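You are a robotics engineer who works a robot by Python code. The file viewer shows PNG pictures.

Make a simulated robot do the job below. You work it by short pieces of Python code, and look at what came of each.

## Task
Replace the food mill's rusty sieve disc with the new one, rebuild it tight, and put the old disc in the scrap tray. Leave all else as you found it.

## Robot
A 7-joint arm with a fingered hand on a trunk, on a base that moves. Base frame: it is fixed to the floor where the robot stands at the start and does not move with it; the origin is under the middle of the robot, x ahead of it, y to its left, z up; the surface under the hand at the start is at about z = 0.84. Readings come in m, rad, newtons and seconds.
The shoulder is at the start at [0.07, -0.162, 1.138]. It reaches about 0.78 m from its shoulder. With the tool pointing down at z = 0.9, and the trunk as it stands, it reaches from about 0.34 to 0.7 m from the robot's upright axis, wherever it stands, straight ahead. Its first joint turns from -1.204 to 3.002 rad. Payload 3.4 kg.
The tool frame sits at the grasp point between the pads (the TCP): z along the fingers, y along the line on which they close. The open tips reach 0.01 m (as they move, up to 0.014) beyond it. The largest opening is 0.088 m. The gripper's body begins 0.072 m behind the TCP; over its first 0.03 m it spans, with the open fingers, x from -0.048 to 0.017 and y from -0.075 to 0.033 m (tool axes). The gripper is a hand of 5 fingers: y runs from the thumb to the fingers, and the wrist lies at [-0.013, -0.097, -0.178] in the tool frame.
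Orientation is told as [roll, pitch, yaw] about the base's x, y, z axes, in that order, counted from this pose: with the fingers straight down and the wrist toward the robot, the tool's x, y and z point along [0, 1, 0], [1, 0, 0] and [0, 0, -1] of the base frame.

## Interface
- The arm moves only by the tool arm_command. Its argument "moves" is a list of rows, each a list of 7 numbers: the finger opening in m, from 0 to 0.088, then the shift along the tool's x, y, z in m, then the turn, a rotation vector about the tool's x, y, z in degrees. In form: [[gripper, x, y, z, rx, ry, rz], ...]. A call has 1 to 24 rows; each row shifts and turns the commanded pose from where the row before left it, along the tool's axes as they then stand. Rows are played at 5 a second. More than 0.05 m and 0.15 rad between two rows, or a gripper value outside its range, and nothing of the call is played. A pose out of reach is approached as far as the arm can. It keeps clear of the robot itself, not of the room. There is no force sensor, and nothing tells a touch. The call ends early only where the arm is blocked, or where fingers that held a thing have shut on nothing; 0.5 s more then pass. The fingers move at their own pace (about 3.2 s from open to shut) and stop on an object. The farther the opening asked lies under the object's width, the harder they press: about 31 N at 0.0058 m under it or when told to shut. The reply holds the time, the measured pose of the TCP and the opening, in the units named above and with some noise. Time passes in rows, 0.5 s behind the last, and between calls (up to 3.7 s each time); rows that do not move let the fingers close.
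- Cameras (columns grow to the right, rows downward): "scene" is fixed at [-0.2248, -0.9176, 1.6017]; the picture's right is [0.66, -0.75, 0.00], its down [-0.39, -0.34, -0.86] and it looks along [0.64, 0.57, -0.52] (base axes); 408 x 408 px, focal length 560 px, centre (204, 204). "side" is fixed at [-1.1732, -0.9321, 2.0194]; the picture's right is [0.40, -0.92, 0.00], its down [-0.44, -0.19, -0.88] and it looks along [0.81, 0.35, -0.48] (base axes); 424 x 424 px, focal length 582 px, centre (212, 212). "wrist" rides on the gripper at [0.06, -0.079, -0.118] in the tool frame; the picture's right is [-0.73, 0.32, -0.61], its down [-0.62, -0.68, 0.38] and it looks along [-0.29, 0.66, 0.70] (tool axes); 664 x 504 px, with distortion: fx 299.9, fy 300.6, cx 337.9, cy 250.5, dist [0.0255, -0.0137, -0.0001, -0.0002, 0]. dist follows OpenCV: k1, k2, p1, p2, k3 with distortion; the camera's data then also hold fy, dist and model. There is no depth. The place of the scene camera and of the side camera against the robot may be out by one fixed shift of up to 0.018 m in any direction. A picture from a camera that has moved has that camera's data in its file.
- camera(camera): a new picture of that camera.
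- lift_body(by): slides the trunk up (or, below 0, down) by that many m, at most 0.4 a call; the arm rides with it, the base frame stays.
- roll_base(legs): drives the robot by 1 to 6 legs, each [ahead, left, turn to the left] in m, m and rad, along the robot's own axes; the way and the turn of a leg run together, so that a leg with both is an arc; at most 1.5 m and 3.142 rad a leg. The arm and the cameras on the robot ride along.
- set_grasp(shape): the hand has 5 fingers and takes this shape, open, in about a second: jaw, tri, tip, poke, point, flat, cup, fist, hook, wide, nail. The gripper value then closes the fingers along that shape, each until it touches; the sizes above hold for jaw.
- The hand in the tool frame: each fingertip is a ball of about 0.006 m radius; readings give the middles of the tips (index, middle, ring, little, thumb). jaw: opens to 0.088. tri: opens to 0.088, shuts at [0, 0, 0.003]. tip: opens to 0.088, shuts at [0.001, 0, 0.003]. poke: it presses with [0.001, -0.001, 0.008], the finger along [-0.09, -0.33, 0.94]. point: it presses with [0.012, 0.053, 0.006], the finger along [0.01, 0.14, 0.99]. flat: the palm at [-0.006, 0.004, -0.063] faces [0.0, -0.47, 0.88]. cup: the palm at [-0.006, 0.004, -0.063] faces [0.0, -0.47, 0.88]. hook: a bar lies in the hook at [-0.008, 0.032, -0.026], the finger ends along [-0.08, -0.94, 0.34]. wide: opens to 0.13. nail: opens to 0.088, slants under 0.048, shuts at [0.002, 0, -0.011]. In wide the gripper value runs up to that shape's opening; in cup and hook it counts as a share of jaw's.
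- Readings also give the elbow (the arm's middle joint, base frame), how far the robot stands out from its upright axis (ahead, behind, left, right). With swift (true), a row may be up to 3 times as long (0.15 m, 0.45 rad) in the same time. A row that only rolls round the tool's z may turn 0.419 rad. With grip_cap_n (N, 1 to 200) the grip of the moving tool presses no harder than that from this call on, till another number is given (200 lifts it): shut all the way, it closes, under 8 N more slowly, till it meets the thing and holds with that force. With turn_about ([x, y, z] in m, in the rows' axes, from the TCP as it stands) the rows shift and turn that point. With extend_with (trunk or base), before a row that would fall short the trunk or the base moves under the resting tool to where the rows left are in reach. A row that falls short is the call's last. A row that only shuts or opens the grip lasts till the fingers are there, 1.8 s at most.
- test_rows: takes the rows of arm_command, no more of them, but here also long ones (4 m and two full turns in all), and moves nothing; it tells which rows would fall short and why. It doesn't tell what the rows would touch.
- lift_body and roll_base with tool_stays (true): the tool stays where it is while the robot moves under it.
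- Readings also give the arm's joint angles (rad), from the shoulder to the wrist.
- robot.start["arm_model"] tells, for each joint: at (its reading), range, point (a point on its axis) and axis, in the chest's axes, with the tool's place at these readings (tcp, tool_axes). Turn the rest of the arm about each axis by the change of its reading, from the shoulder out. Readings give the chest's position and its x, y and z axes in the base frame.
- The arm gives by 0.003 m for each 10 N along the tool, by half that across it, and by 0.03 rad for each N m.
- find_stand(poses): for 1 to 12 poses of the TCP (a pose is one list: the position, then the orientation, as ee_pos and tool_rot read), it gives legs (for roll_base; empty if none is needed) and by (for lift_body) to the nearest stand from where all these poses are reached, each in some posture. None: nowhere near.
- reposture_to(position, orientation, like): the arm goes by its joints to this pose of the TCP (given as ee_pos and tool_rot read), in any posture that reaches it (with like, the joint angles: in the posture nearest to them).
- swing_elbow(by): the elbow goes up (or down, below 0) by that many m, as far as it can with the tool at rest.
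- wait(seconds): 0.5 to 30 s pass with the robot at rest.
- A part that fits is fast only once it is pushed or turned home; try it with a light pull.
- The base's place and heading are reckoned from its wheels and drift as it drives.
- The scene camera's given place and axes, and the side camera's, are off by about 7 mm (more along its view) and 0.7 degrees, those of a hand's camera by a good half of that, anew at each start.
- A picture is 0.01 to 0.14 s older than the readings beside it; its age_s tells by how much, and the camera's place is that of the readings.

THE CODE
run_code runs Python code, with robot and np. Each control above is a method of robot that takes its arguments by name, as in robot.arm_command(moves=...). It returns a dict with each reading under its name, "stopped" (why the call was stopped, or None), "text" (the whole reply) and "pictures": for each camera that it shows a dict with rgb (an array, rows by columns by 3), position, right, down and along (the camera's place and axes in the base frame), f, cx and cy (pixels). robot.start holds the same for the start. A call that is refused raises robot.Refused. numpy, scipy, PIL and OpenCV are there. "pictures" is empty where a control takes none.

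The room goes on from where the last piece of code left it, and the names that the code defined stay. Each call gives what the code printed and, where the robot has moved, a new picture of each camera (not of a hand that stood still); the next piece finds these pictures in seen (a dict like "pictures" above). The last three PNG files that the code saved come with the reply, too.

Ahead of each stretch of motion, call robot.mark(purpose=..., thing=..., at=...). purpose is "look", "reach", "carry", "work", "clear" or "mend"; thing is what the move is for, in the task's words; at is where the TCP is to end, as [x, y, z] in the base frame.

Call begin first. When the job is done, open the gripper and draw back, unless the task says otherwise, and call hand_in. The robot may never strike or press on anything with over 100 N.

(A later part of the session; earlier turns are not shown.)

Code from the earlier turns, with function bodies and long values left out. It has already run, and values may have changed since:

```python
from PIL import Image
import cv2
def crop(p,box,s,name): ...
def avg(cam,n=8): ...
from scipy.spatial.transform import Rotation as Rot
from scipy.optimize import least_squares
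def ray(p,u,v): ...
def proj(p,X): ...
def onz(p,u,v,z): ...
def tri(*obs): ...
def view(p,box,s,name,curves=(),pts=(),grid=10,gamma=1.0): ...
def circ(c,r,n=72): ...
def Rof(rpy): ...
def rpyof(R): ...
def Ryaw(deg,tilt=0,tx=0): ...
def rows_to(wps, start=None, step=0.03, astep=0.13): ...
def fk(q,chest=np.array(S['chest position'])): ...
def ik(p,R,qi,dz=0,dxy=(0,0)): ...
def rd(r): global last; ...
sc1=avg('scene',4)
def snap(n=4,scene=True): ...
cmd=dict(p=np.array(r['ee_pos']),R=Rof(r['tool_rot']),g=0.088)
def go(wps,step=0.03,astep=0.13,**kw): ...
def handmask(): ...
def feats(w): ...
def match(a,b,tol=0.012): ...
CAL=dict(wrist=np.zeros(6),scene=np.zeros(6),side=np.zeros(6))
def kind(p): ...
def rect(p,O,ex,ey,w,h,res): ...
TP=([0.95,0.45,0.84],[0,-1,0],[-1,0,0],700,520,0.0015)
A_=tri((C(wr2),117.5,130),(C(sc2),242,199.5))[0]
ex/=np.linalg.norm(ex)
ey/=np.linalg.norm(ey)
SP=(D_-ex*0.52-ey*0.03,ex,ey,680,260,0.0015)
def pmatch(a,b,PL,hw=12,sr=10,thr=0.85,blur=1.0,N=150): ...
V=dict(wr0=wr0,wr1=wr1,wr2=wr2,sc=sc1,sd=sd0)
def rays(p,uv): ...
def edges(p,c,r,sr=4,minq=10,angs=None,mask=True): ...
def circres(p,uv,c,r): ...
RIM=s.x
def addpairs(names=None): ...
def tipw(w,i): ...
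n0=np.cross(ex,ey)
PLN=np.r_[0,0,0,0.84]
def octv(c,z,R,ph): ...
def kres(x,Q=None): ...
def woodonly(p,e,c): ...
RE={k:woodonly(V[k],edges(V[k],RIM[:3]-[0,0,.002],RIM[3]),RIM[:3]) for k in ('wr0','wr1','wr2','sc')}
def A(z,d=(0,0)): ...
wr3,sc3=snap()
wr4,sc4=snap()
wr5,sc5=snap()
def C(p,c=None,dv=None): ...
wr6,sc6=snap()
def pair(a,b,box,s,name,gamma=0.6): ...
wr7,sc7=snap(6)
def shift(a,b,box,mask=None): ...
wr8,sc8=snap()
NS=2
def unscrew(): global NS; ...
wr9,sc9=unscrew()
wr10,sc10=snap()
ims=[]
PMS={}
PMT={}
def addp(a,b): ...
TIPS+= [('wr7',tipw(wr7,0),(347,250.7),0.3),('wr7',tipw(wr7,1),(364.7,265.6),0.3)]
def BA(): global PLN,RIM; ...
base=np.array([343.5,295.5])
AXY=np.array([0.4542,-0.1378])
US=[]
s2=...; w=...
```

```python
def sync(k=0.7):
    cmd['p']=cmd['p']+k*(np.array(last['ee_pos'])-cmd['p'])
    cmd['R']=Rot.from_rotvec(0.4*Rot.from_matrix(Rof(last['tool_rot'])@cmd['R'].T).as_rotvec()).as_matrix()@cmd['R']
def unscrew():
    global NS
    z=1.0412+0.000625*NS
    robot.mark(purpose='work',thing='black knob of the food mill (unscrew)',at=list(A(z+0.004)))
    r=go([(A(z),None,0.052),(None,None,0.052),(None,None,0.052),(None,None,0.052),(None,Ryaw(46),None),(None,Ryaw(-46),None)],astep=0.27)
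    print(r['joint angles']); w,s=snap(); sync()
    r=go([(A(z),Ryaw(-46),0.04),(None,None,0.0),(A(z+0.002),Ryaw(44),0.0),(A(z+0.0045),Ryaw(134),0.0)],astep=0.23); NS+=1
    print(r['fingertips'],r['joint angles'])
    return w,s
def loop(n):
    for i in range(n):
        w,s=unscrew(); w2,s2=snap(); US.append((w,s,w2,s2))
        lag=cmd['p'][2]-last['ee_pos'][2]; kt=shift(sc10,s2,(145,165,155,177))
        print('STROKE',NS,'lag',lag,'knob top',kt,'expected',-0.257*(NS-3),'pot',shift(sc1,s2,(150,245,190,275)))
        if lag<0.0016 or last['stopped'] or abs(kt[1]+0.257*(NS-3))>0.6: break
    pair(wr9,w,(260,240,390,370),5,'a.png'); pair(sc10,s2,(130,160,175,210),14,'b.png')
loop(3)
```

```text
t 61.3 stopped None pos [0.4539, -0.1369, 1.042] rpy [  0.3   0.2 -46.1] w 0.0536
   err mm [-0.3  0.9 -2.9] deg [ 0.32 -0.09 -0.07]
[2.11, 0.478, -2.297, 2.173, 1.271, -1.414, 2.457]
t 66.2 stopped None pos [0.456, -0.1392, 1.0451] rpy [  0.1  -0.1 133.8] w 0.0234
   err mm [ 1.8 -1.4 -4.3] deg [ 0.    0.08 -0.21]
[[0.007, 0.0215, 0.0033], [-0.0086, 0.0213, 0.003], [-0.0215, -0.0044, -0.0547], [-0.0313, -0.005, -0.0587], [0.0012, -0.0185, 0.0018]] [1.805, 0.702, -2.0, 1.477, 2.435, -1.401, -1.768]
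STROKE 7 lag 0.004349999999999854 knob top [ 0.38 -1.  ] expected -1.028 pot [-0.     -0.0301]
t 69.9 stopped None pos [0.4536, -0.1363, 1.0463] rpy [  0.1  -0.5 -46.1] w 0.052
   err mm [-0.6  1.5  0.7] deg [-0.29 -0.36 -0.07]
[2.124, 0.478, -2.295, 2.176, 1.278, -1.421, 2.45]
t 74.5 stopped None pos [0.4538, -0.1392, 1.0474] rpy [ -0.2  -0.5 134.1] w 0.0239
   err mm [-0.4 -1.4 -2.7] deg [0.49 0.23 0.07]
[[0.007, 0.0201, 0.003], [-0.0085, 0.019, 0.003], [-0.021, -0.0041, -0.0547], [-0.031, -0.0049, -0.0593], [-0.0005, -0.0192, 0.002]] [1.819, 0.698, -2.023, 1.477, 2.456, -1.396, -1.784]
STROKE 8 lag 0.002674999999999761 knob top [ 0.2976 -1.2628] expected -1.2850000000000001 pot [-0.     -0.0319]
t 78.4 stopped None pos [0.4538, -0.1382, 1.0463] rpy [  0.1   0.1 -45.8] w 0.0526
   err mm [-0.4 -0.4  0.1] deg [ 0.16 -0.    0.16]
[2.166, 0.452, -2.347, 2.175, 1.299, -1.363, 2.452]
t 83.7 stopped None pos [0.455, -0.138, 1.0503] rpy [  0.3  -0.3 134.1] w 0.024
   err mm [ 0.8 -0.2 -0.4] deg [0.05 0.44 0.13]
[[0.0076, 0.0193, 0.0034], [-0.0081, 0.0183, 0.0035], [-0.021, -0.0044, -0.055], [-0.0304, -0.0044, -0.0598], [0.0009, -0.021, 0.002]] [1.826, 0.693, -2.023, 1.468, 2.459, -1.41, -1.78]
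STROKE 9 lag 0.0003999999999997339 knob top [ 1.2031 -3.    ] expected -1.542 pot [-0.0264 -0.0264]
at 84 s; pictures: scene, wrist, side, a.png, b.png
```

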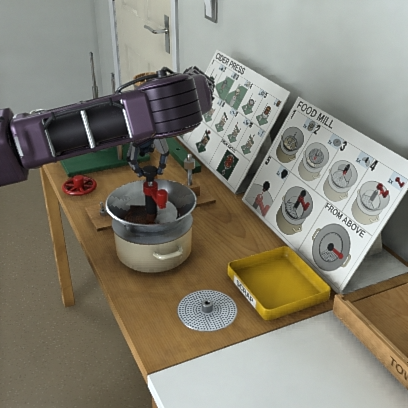

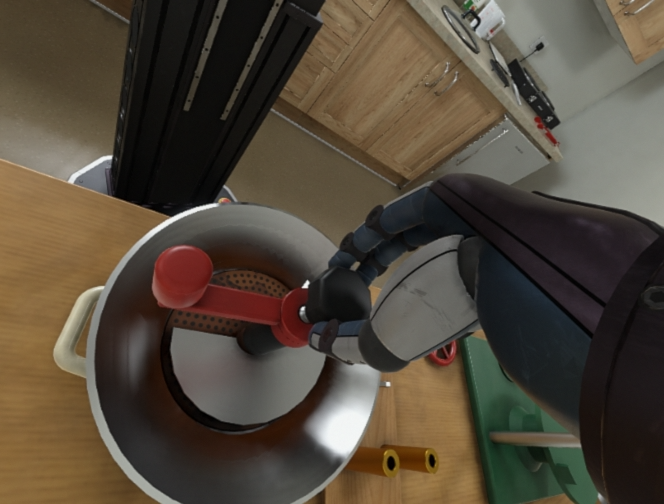

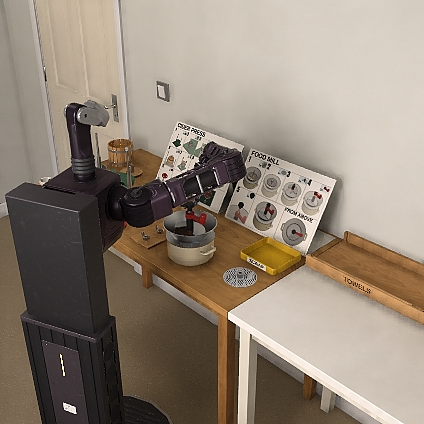

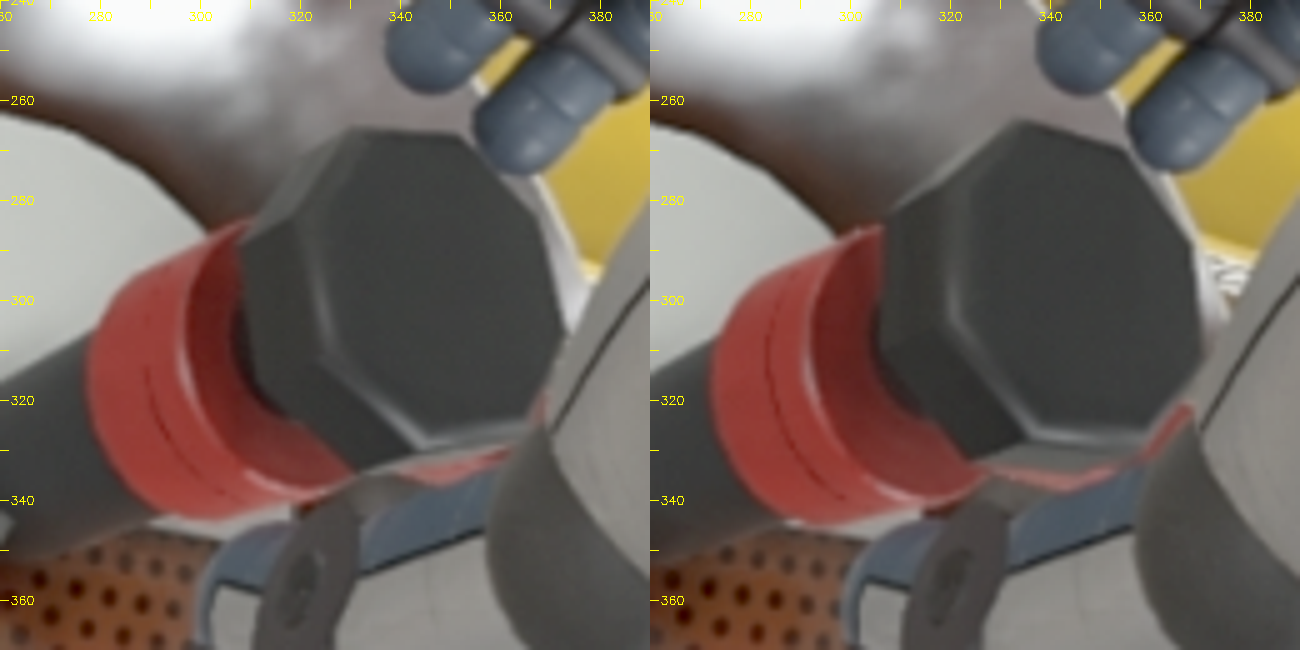

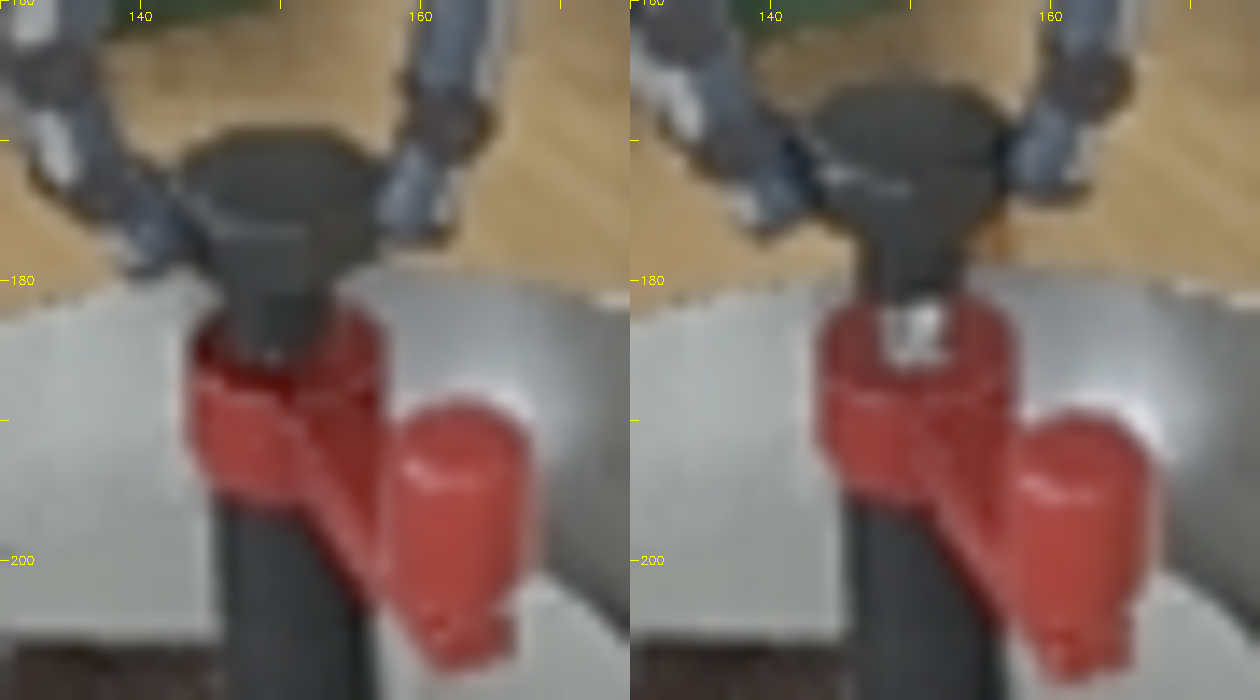

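```python
robot.mark(purpose='carry',thing='black knob of the food mill',at=[0.32,-0.30,0.864])
r=go([(A(1.062),None,0.0,0.006),(A(1.085,(-0.005,-0.008)),Ryaw(110),0.0,0.012)])
print(r['fingertips'])
wr11,sc11=snap(6)
def topmap(p,name,z=0.84,x1=0.85,y1=0.05,w=0.7,h=0.7,res=0.0007):
    im,_=rect(p,[x1,y1,z],[0,-1,0],[-1,0,0],int(w/res),int(h/res),res); im=im.copy(); g=0.05 if w>0.3 else 0.02
    for x in np.arange(np.ceil((x1-h)/g)*g,x1,g):
        for y in np.arange(np.ceil((y1-w)/g)*g,y1,g): cv2.drawMarker(im,(int((y1-y)/res),int((x1-x)/res)),(0,255,255),0,5)
        cv2.putText(im,'%.2f'%x,(2,int((x1-x)/res)+4),0,0.4,(0,255,0))
    for y in np.arange(np.ceil((y1-w)/g)*g,y1,g): cv2.putText(im,'%.2f'%y,(int((y1-y)/res)-18,12),0,0.4,(0,255,0))
    Image.fromarray(im).save(name)
topmap(sc1,'a.png')
view(C(sc11),(120,135,185,215),12,'b.png',gamma=0.6)
view(C(wr11),(190,240,400,400),5,'c.png',gamma=0.6)
```

```text
t 85.3 stopped None pos [0.4489, -0.146, 1.087] rpy [  0.5   0.  110.3] w 0.0241
   err mm [-0.3 -0.2  2. ] deg [-0.16  0.43  0.29]
[[0.0076, 0.0193, 0.0034], [-0.0081, 0.0183, 0.0035], [-0.021, -0.0044, -0.055], [-0.0304, -0.0044, -0.0598], [-0.0005, -0.0218, 0.0025]]
at 85 s; pictures: scene, wrist, side, a.png, b.png, c.png
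```

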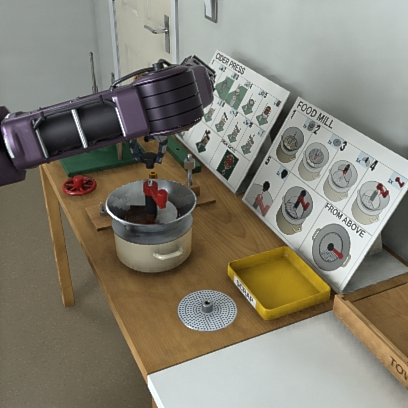

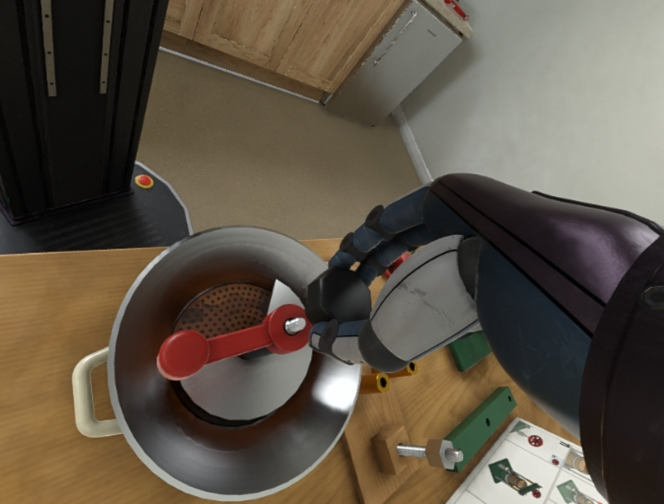

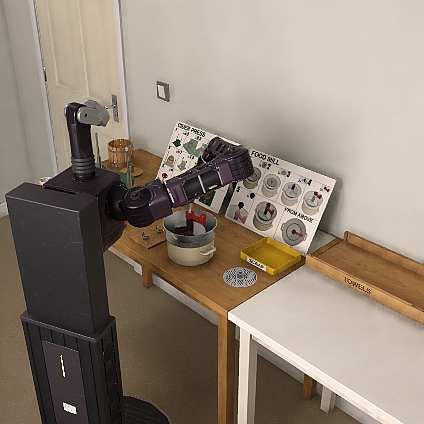

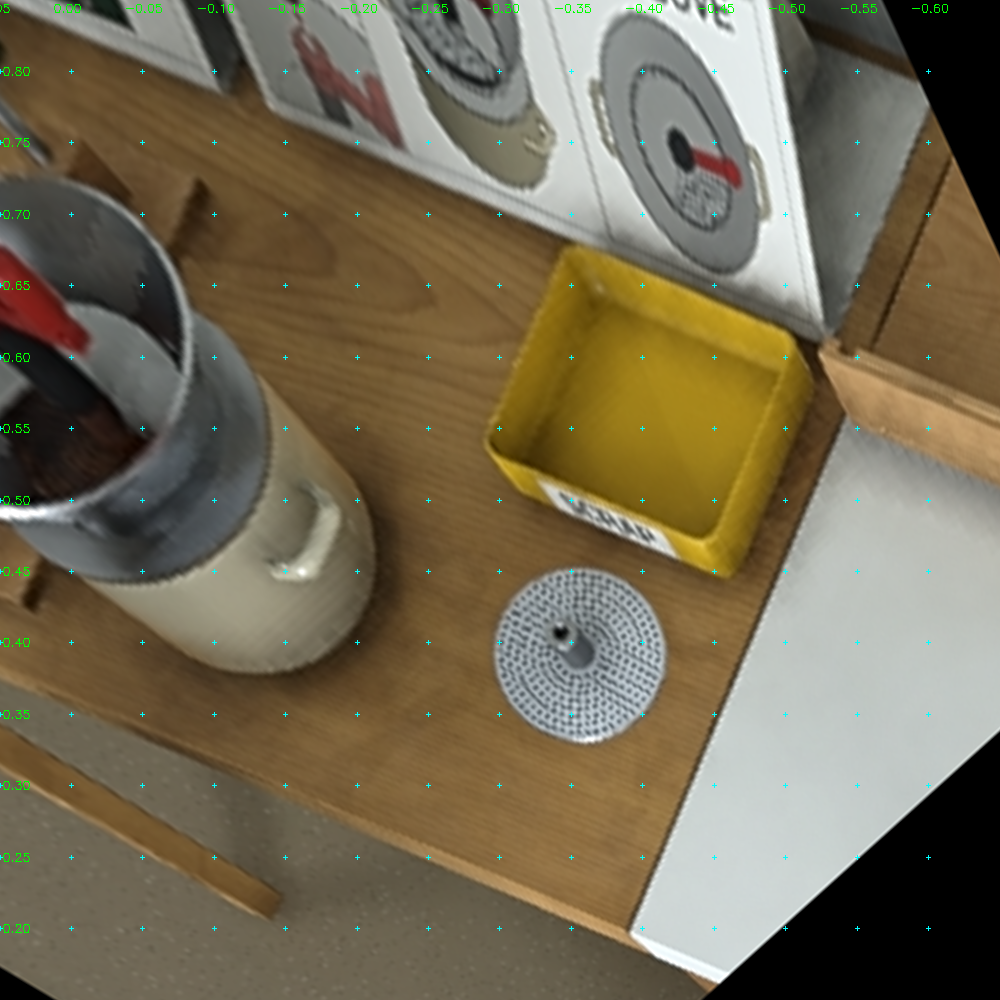

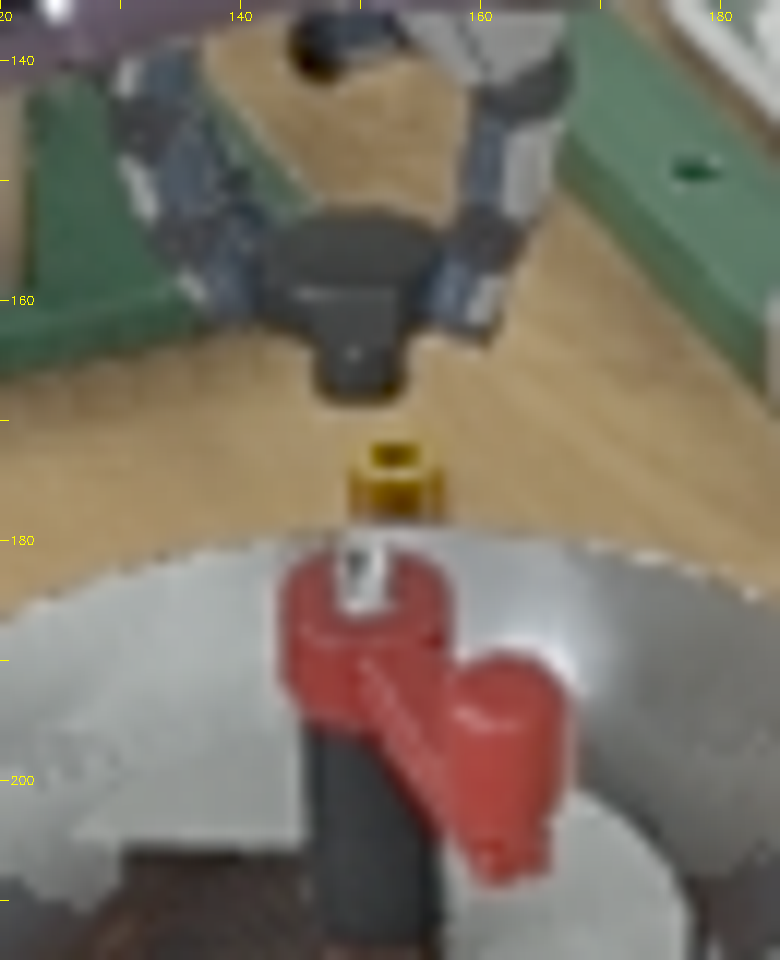

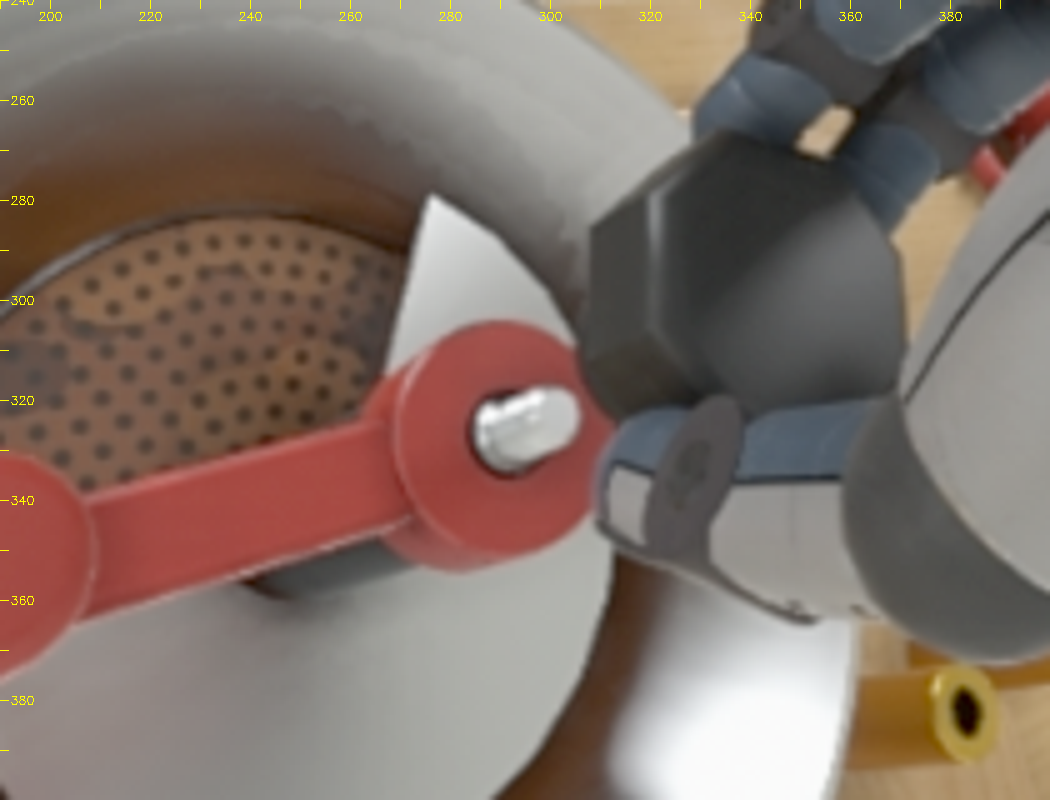

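```python
print('pot handle',tri((C(sc1),160,258),(C(wr11),80,368)),tri((C(sc1),181,253),(C(wr11),82,431)))
print('spindle top',tri((C(sc11),150,180.3),(C(wr11),301.5,323)))
PK=np.array([0.315,-0.260])
def test(wps):
    rows,_=rows_to(wps,step=1,astep=3); print(robot.test_rows(moves=rows)['text'])
sync(0.5)
wps=[((0.385,-0.205,1.085),Ryaw(55),0.0),((0.33,-0.25,1.03),Ryaw(10),0.0),((*PK,0.95),Ryaw(-15),0.0),((*PK,0.878),Ryaw(-20),0.0,0.02)]
test(wps+[((*PK,0.863),None,0.0),((0.285,-0.325,0.85),Ryaw(-23),0.0)])
q=np.array(last['joint angles'])
for w in wps:
    q,e=ik(np.array(w[0]),w[1],q,0.1); print(q.round(2),round(e,2),fk(q,np.array(last['chest position']))[2][3])
```

```text
pot handle (array([ 0.391 , -0.2284,  0.9051]), [0.0021, 0.0021]) (array([ 0.4301, -0.248 ,  0.9064]), [0.0, 0.0])
spindle top (array([ 0.4544, -0.1368,  1.0287]), [0.0001, 0.0001])
would fall short: row 2, 3, 4, 5, 6, 7, 8, 9 (row 2: joint 4 at its end (1 is at the shoulder); short by 0.03 m and 0.279 rad; another posture of the arm reaches the last pose; with extend_with the robot looks for a place from which the rows are in reach)
fingertips at the last pose, as now bent (base frame): [[0.306, -0.326, 0.847], [0.3, -0.34, 0.847], [0.273, -0.343, 0.905], [0.269, -0.352, 0.909], [0.266, -0.317, 0.848]]
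[ 1.67  1.43 -1.58  2.25  1.74 -0.99 -0.16] 0.0 [ 0.1421 -0.4654  1.2465]
[ 0.98  1.68 -1.17  2.51  1.02 -0.93  0.85] 2.42 [ 0.0688 -0.4737  1.2538]
[ 0.58  1.51 -1.18  2.51  0.39 -1.18  1.55] 2.93 [ 0.1043 -0.4704  1.2068]
[ 0.67  1.36 -1.55  2.46  0.07 -1.31  1.82] 0.02 [ 0.1274 -0.4602  1.1679]
at 85 s; pictures: scene, wrist, side
```

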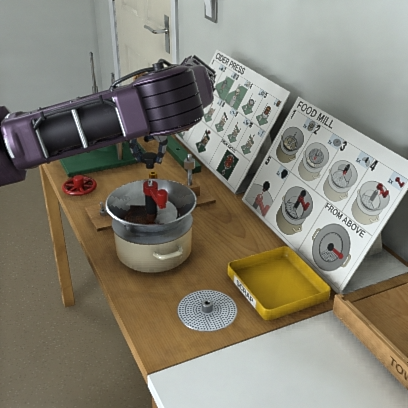

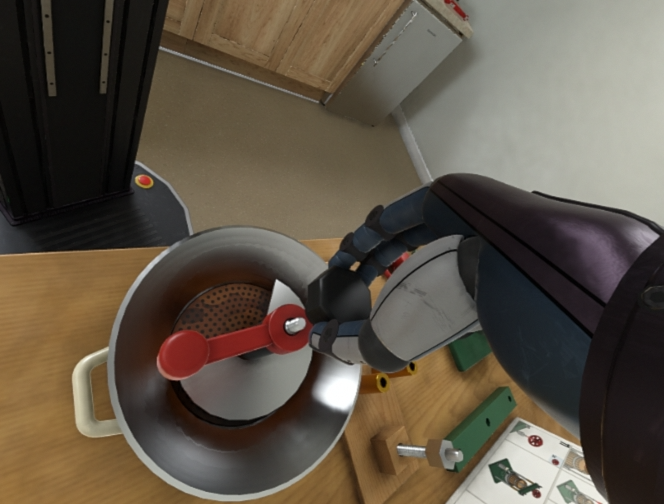

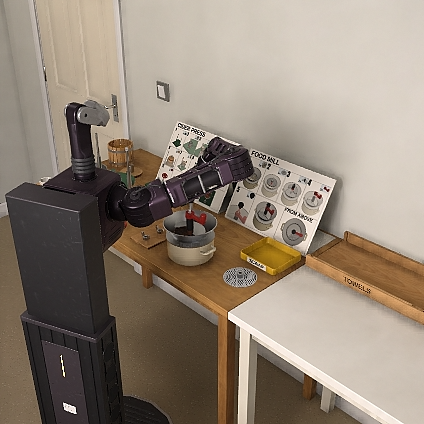

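```python
PK=np.array([0.314,-0.260])
wps=[((0.385,-0.205,1.085),Ryaw(85),0.0),((0.335,-0.25,1.04),Ryaw(70),0.0),((*PK,0.97),Ryaw(62),0.0),((*PK,0.878),Ryaw(60),0.0,0.024)]
rows,_=rows_to(wps+[((*PK,0.863),None,0.0)],step=1,astep=3); t=robot.test_rows(moves=rows)['text']; print(t)
if 'would fall short' not in t:
    robot.mark(purpose='carry',thing='black knob of the food mill',at=[*PK,0.864])
    r=go(wps); print(r['joint angles'],r['fingertips'])
    wr12,sc12=snap()
    cs=[circ((*PK,0.84),0.009),circ((*last['ee_pos'][:2],last['ee_pos'][2]-0.024),0.009)]
    u,v=proj(C(sc12),(*PK,0.86))[0].astype(int)
    view(C(sc12),(u-35,v-40,u+35,v+30),12,'b.png',gamma=0.6,curves=cs)
    view(C(wr12),(190,200,420,400),4,'c.png',gamma=0.6,curves=cs)
```

```text
every row is in reach
fingertips at the last pose, as now bent (base frame): [[0.317, -0.24, 0.86], [0.33, -0.248, 0.86], [0.33, -0.274, 0.918], [0.339, -0.279, 0.922], [0.304, -0.279, 0.861]]
t 89.2 stopped None pos [0.3153, -0.2606, 0.8782] rpy [ 0.1 -0.1 60.3] w 0.0241
   err mm [ 1.3 -0.6  0.2] deg [0.08 0.02 0.28]
[1.538, 1.508, -2.285, 2.11, 1.642, -0.374, -0.731] [[0.0064, 0.0188, 0.0028], [-0.0078, 0.019, 0.0037], [-0.021, -0.0044, -0.055], [-0.0304, -0.0044, -0.0598], [0.0014, -0.0216, 0.0023]]
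at 89 s; pictures: scene, wrist, side, b.png, c.png
```

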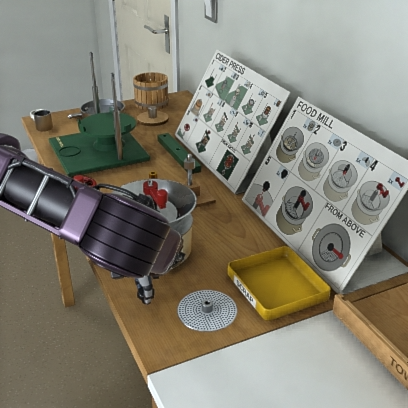

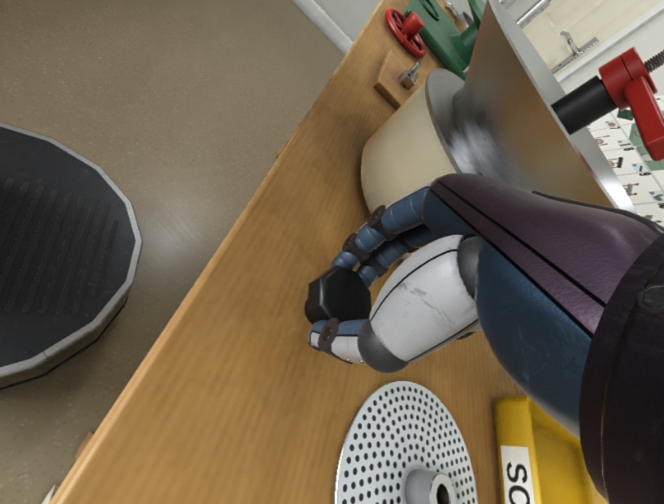

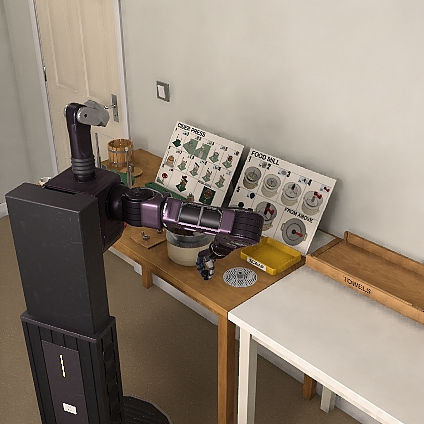

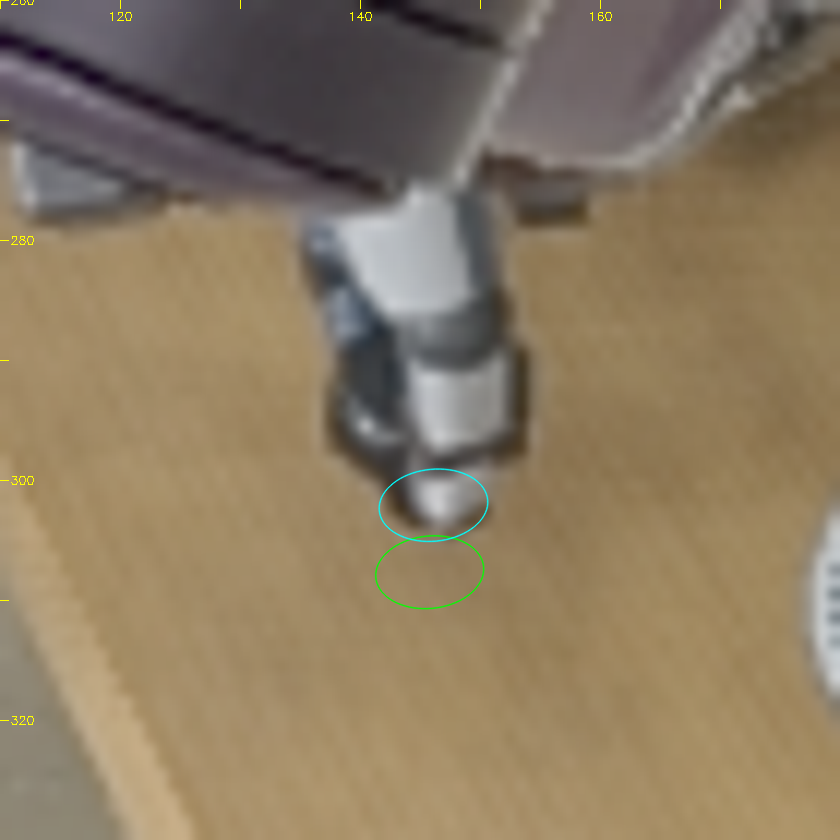

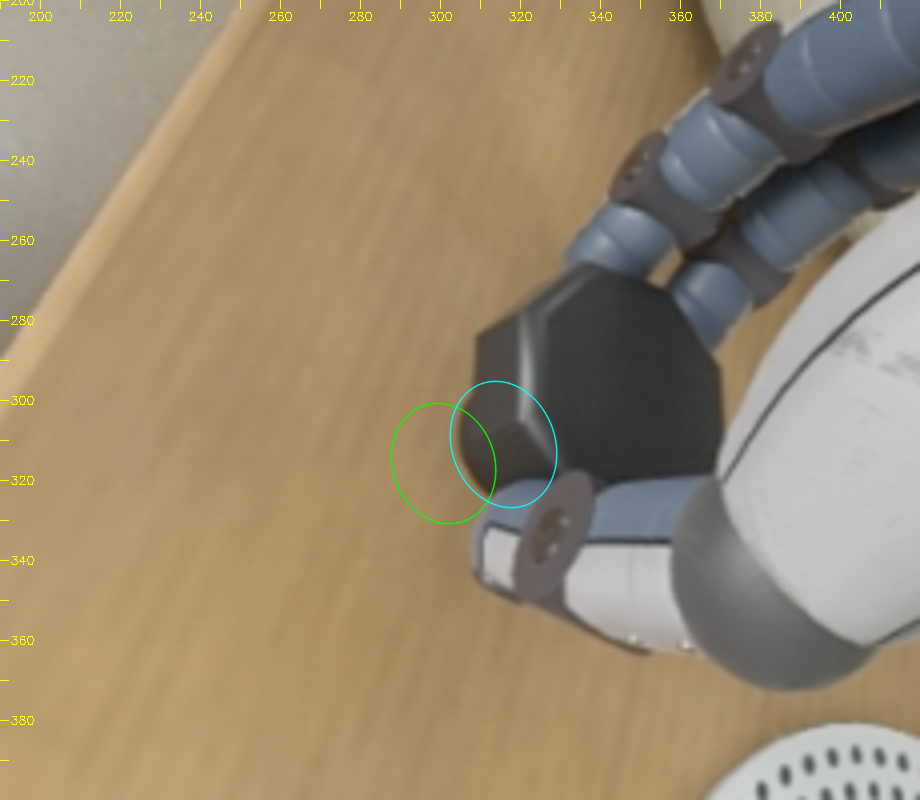

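```python
r=go([((*PK,0.867),None,0.0,0.006),((*PK,0.8625),None,0.0,0.0025)]); print(r['fingertips'])
wr13,sc13=snap()
cs=[circ(A(1.0185),0.0165),circ(A(0.999),0.0165),circ(A(1.029),0.004),circ(RIM[:3],RIM[3])]
view(C(wr12),(530,20,664,170),7,'a.png',gamma=0.7,curves=cs)
pair(wr12,wr13,(260,240,390,370),5,'b.png')
```

```text
t 90.5 stopped None pos [0.3152, -0.2597, 0.8616] rpy [ 0.1 -0.1 60.2] w 0.0241
   err mm [ 1.2  0.3 -0.9] deg [0.11 0.07 0.16]
[[0.0075, 0.0188, 0.0031], [-0.0078, 0.019, 0.0037], [-0.021, -0.0044, -0.055], [-0.0304, -0.0044, -0.0598], [-0.0002, -0.0215, 0.0016]]
at 91 s; pictures: scene, wrist, side, a.png, b.png
```

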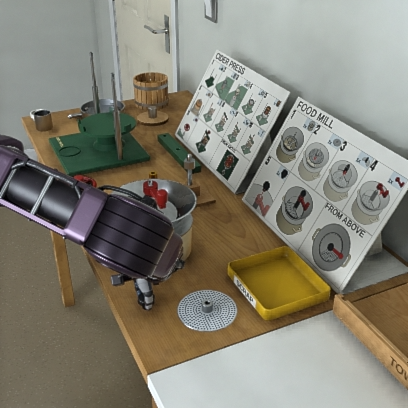

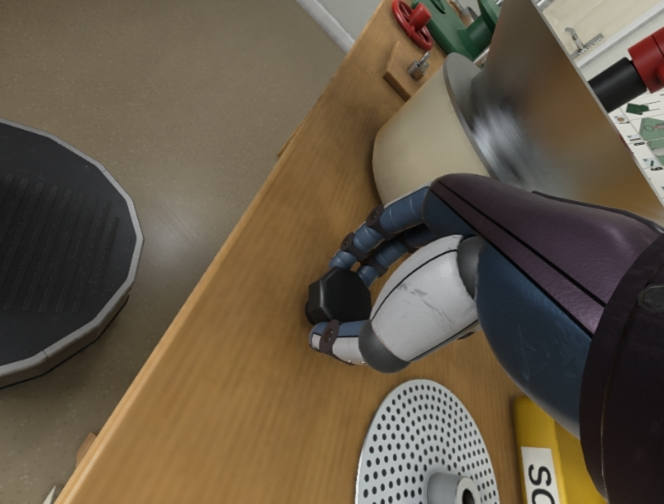

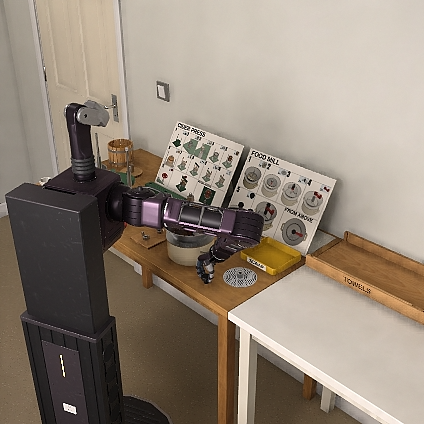

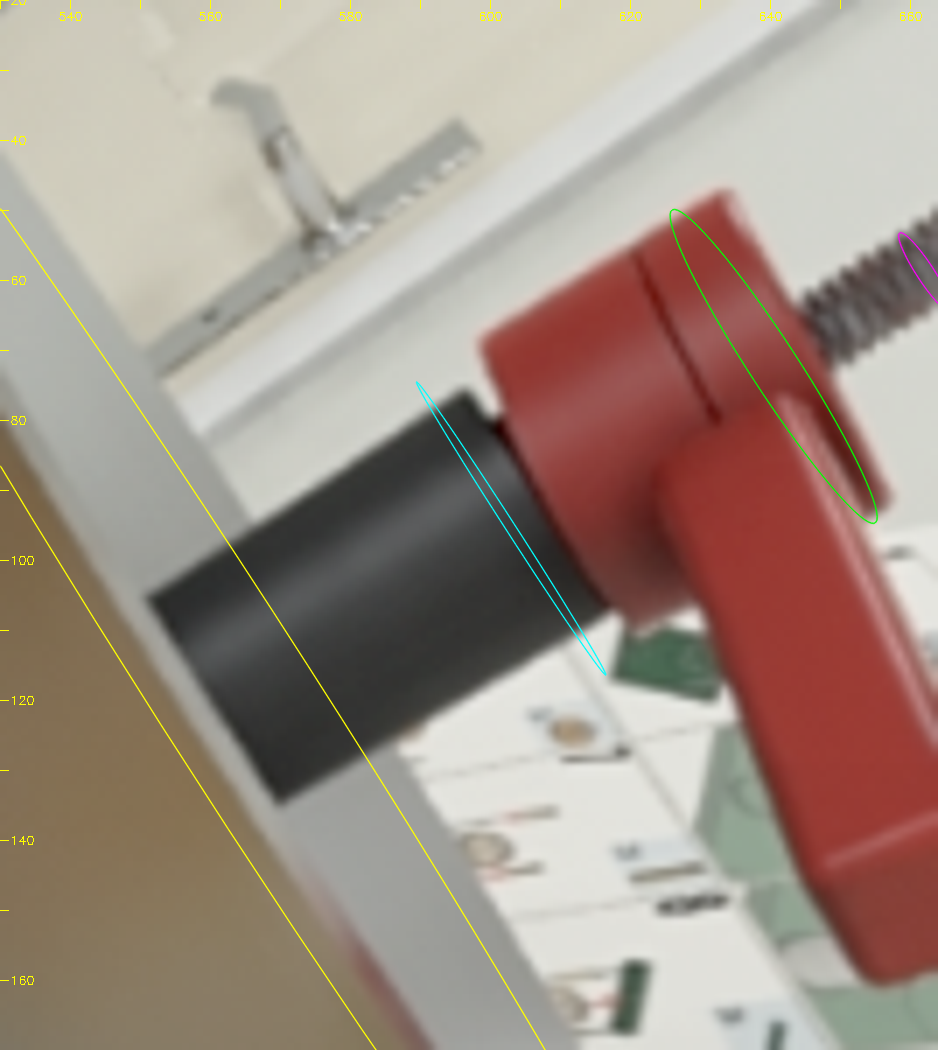

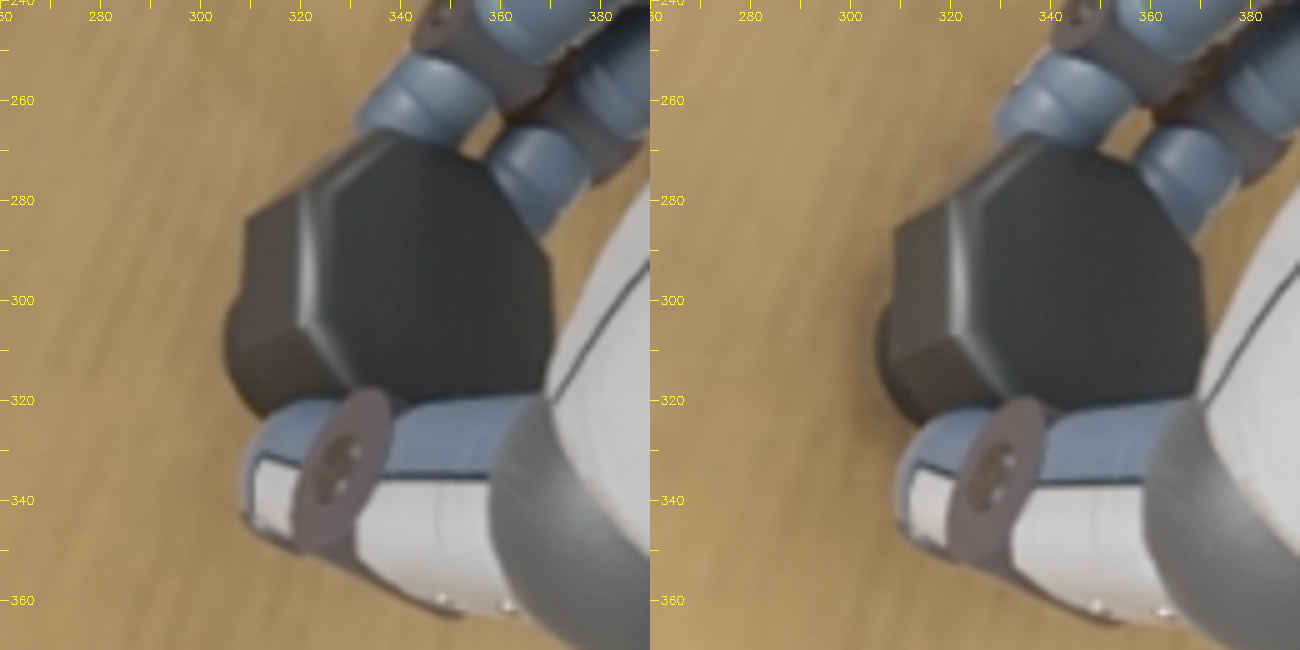

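```python
r=go([((*PK,0.8605),None,0.0,0.002)]); print(r['fingertips'])
wr14,sc14=snap()
print('disc shift',shift(wr13,wr14,(380,390,450,470)),'per mm',proj(C(wr13),[0.37,-0.33,0.843])-proj(C(wr13),[0.37,-0.33,0.842]),'knob',shift(wr13,wr14,(312,272,368,316)))
pair(wr13,wr14,(260,240,390,370),5,'b.png')
```

```text
t 91.3 stopped None pos [0.3155, -0.2596, 0.8612] rpy [ 0.1 -0.1 60.3] w 0.0241
   err mm [1.5 0.4 0.7] deg [0.08 0.02 0.28]
[[0.0074, 0.019, 0.0036], [-0.007, 0.0193, 0.0042], [-0.021, -0.0044, -0.055], [-0.0304, -0.0044, -0.0598], [-0.0005, -0.0202, 0.0021]]
disc shift [0.0318 0.4233] per mm [[1.3904 0.1055]] knob [0.7852 0.3866]
at 91 s; pictures: scene, wrist, side, b.png
```

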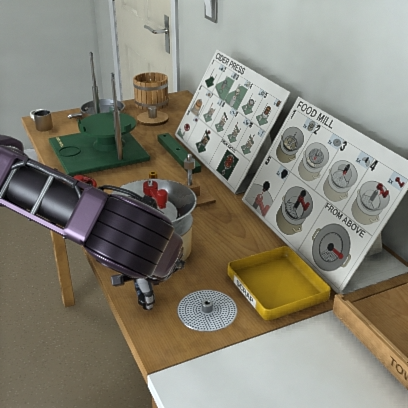

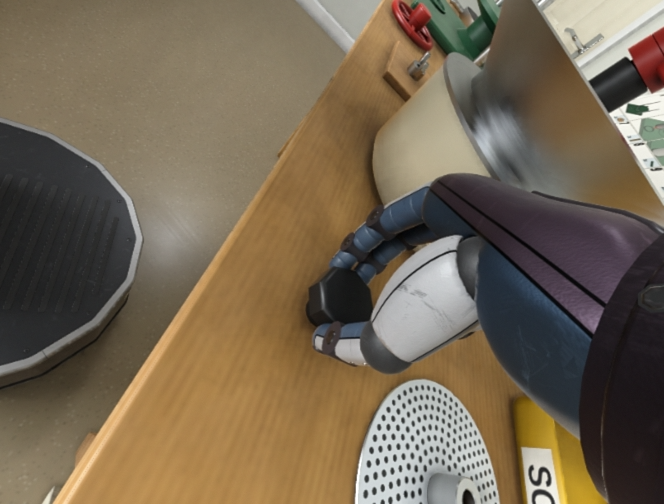

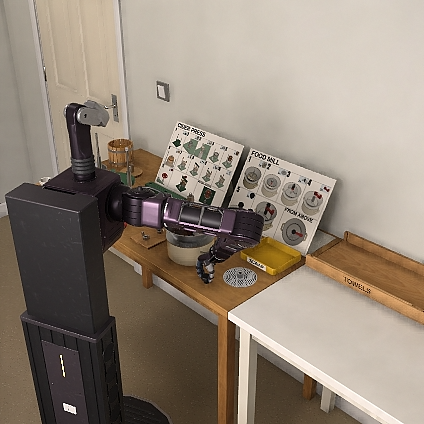

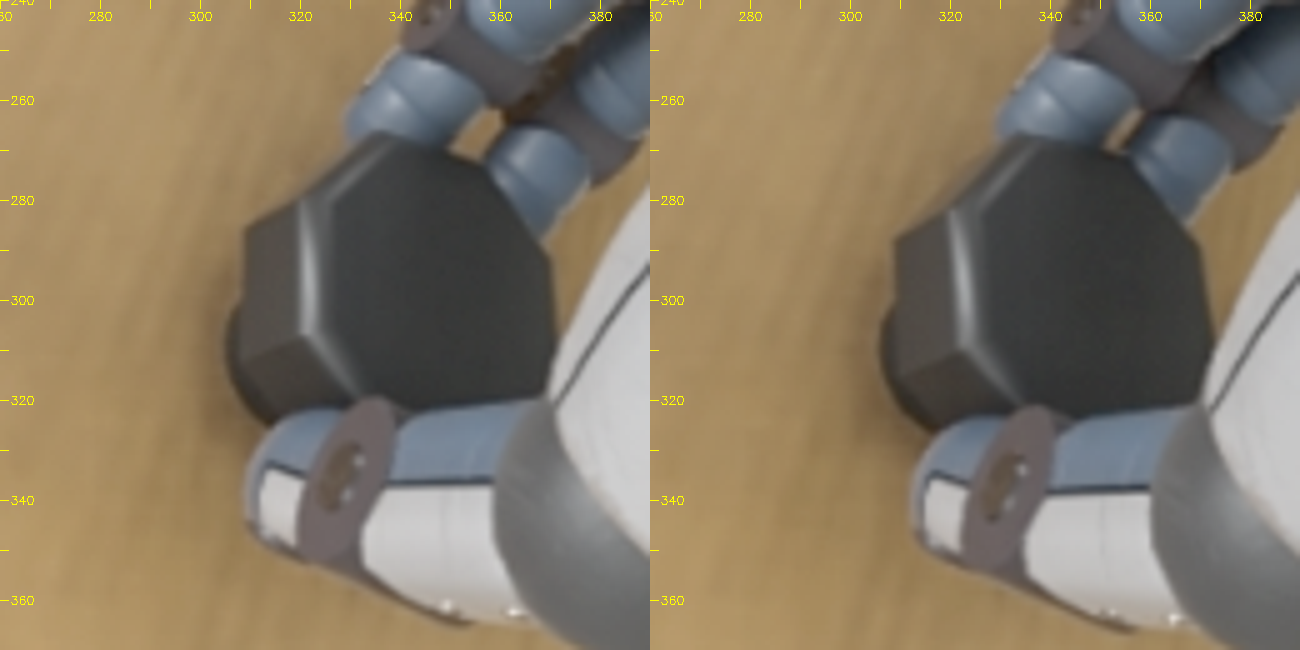

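```python
h=onz(C(wr11),183.5,355,1.039); print(h,np.degrees(np.arctan2(h[1]-AXY[1],h[0]-AXY[0])))
a=onz(C(wr11),210,338,1.015);b=onz(C(wr11),265,324.5,1.017); print(np.degrees(np.arctan2(*(a-b)[1::-1])))
robot.mark(purpose='clear',thing='black knob of the food mill',at=[*PK,0.92])
r=go([(None,None,0.054),((*PK,0.89),None,None,0.015),((*PK,0.92),None,None)])
wr15,sc15=snap(); sync(0.5)
wps=[((*PK,0.97),Ryaw(60),0.056),((0.34,-0.245,1.045),Ryaw(55),None),((0.40,-0.19,1.085),Ryaw(25),None),(A(1.075,(-0.01,-0.005)),Ryaw(-12),None),(A(1.05),Ryaw(-23),None)]
rows,_=rows_to(wps+[(A(1.01),None,0.0)],step=1,astep=3); t=robot.test_rows(moves=rows)['text']; print(t)
if 'would fall short' not in t:
    robot.mark(purpose='reach',thing='red crank of the food mill',at=list(A(1.012)))
    r=go(wps); print(r['joint angles'],r['fingertips'])
    wr16,sc16=snap()
    view(C(wr15),(190,200,480,504),3,'a.png',gamma=0.7)
    view(C(sc16),(115,135,195,225),11,'b.png',gamma=0.6,curves=cs)
    view(C(wr16),(220,230,400,400),5,'c.png',gamma=0.6,curves=cs)
```

```text
[ 0.426  -0.2058  1.039 ] -112.50265438927389
-113.6884986233261
t 93.6 stopped None pos [0.3129, -0.2614, 0.9221] rpy [ 0.1 -0.1 60.2] w 0.0542
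   err mm [-1.1 -1.4  2.1] deg [0.08 0.02 0.16]
every row is in reach
fingertips at the last pose, as now bent (base frame): [[0.488, -0.143, 1.006], [0.483, -0.157, 1.005], [0.441, -0.154, 1.056], [0.436, -0.163, 1.061], [0.424, -0.124, 1.007]]
t 98.1 stopped None pos [0.4544, -0.1367, 1.049] rpy [  0.1   0.  -22.9] w 0.0544
   err mm [ 0.2  1.1 -1. ] deg [ 0.05 -0.02  0.14]
[1.995, 0.71, -2.128, 2.274, 1.028, -1.41, 2.037] [[0.0082, 0.0335, 0.0027], [-0.0063, 0.0338, 0.004], [-0.0209, -0.0055, -0.0478], [-0.0313, -0.0068, -0.0523], [-0.0001, -0.0339, 0.002]]
at 98 s; pictures: scene, wrist, side, a.png, b.png, c.png
```

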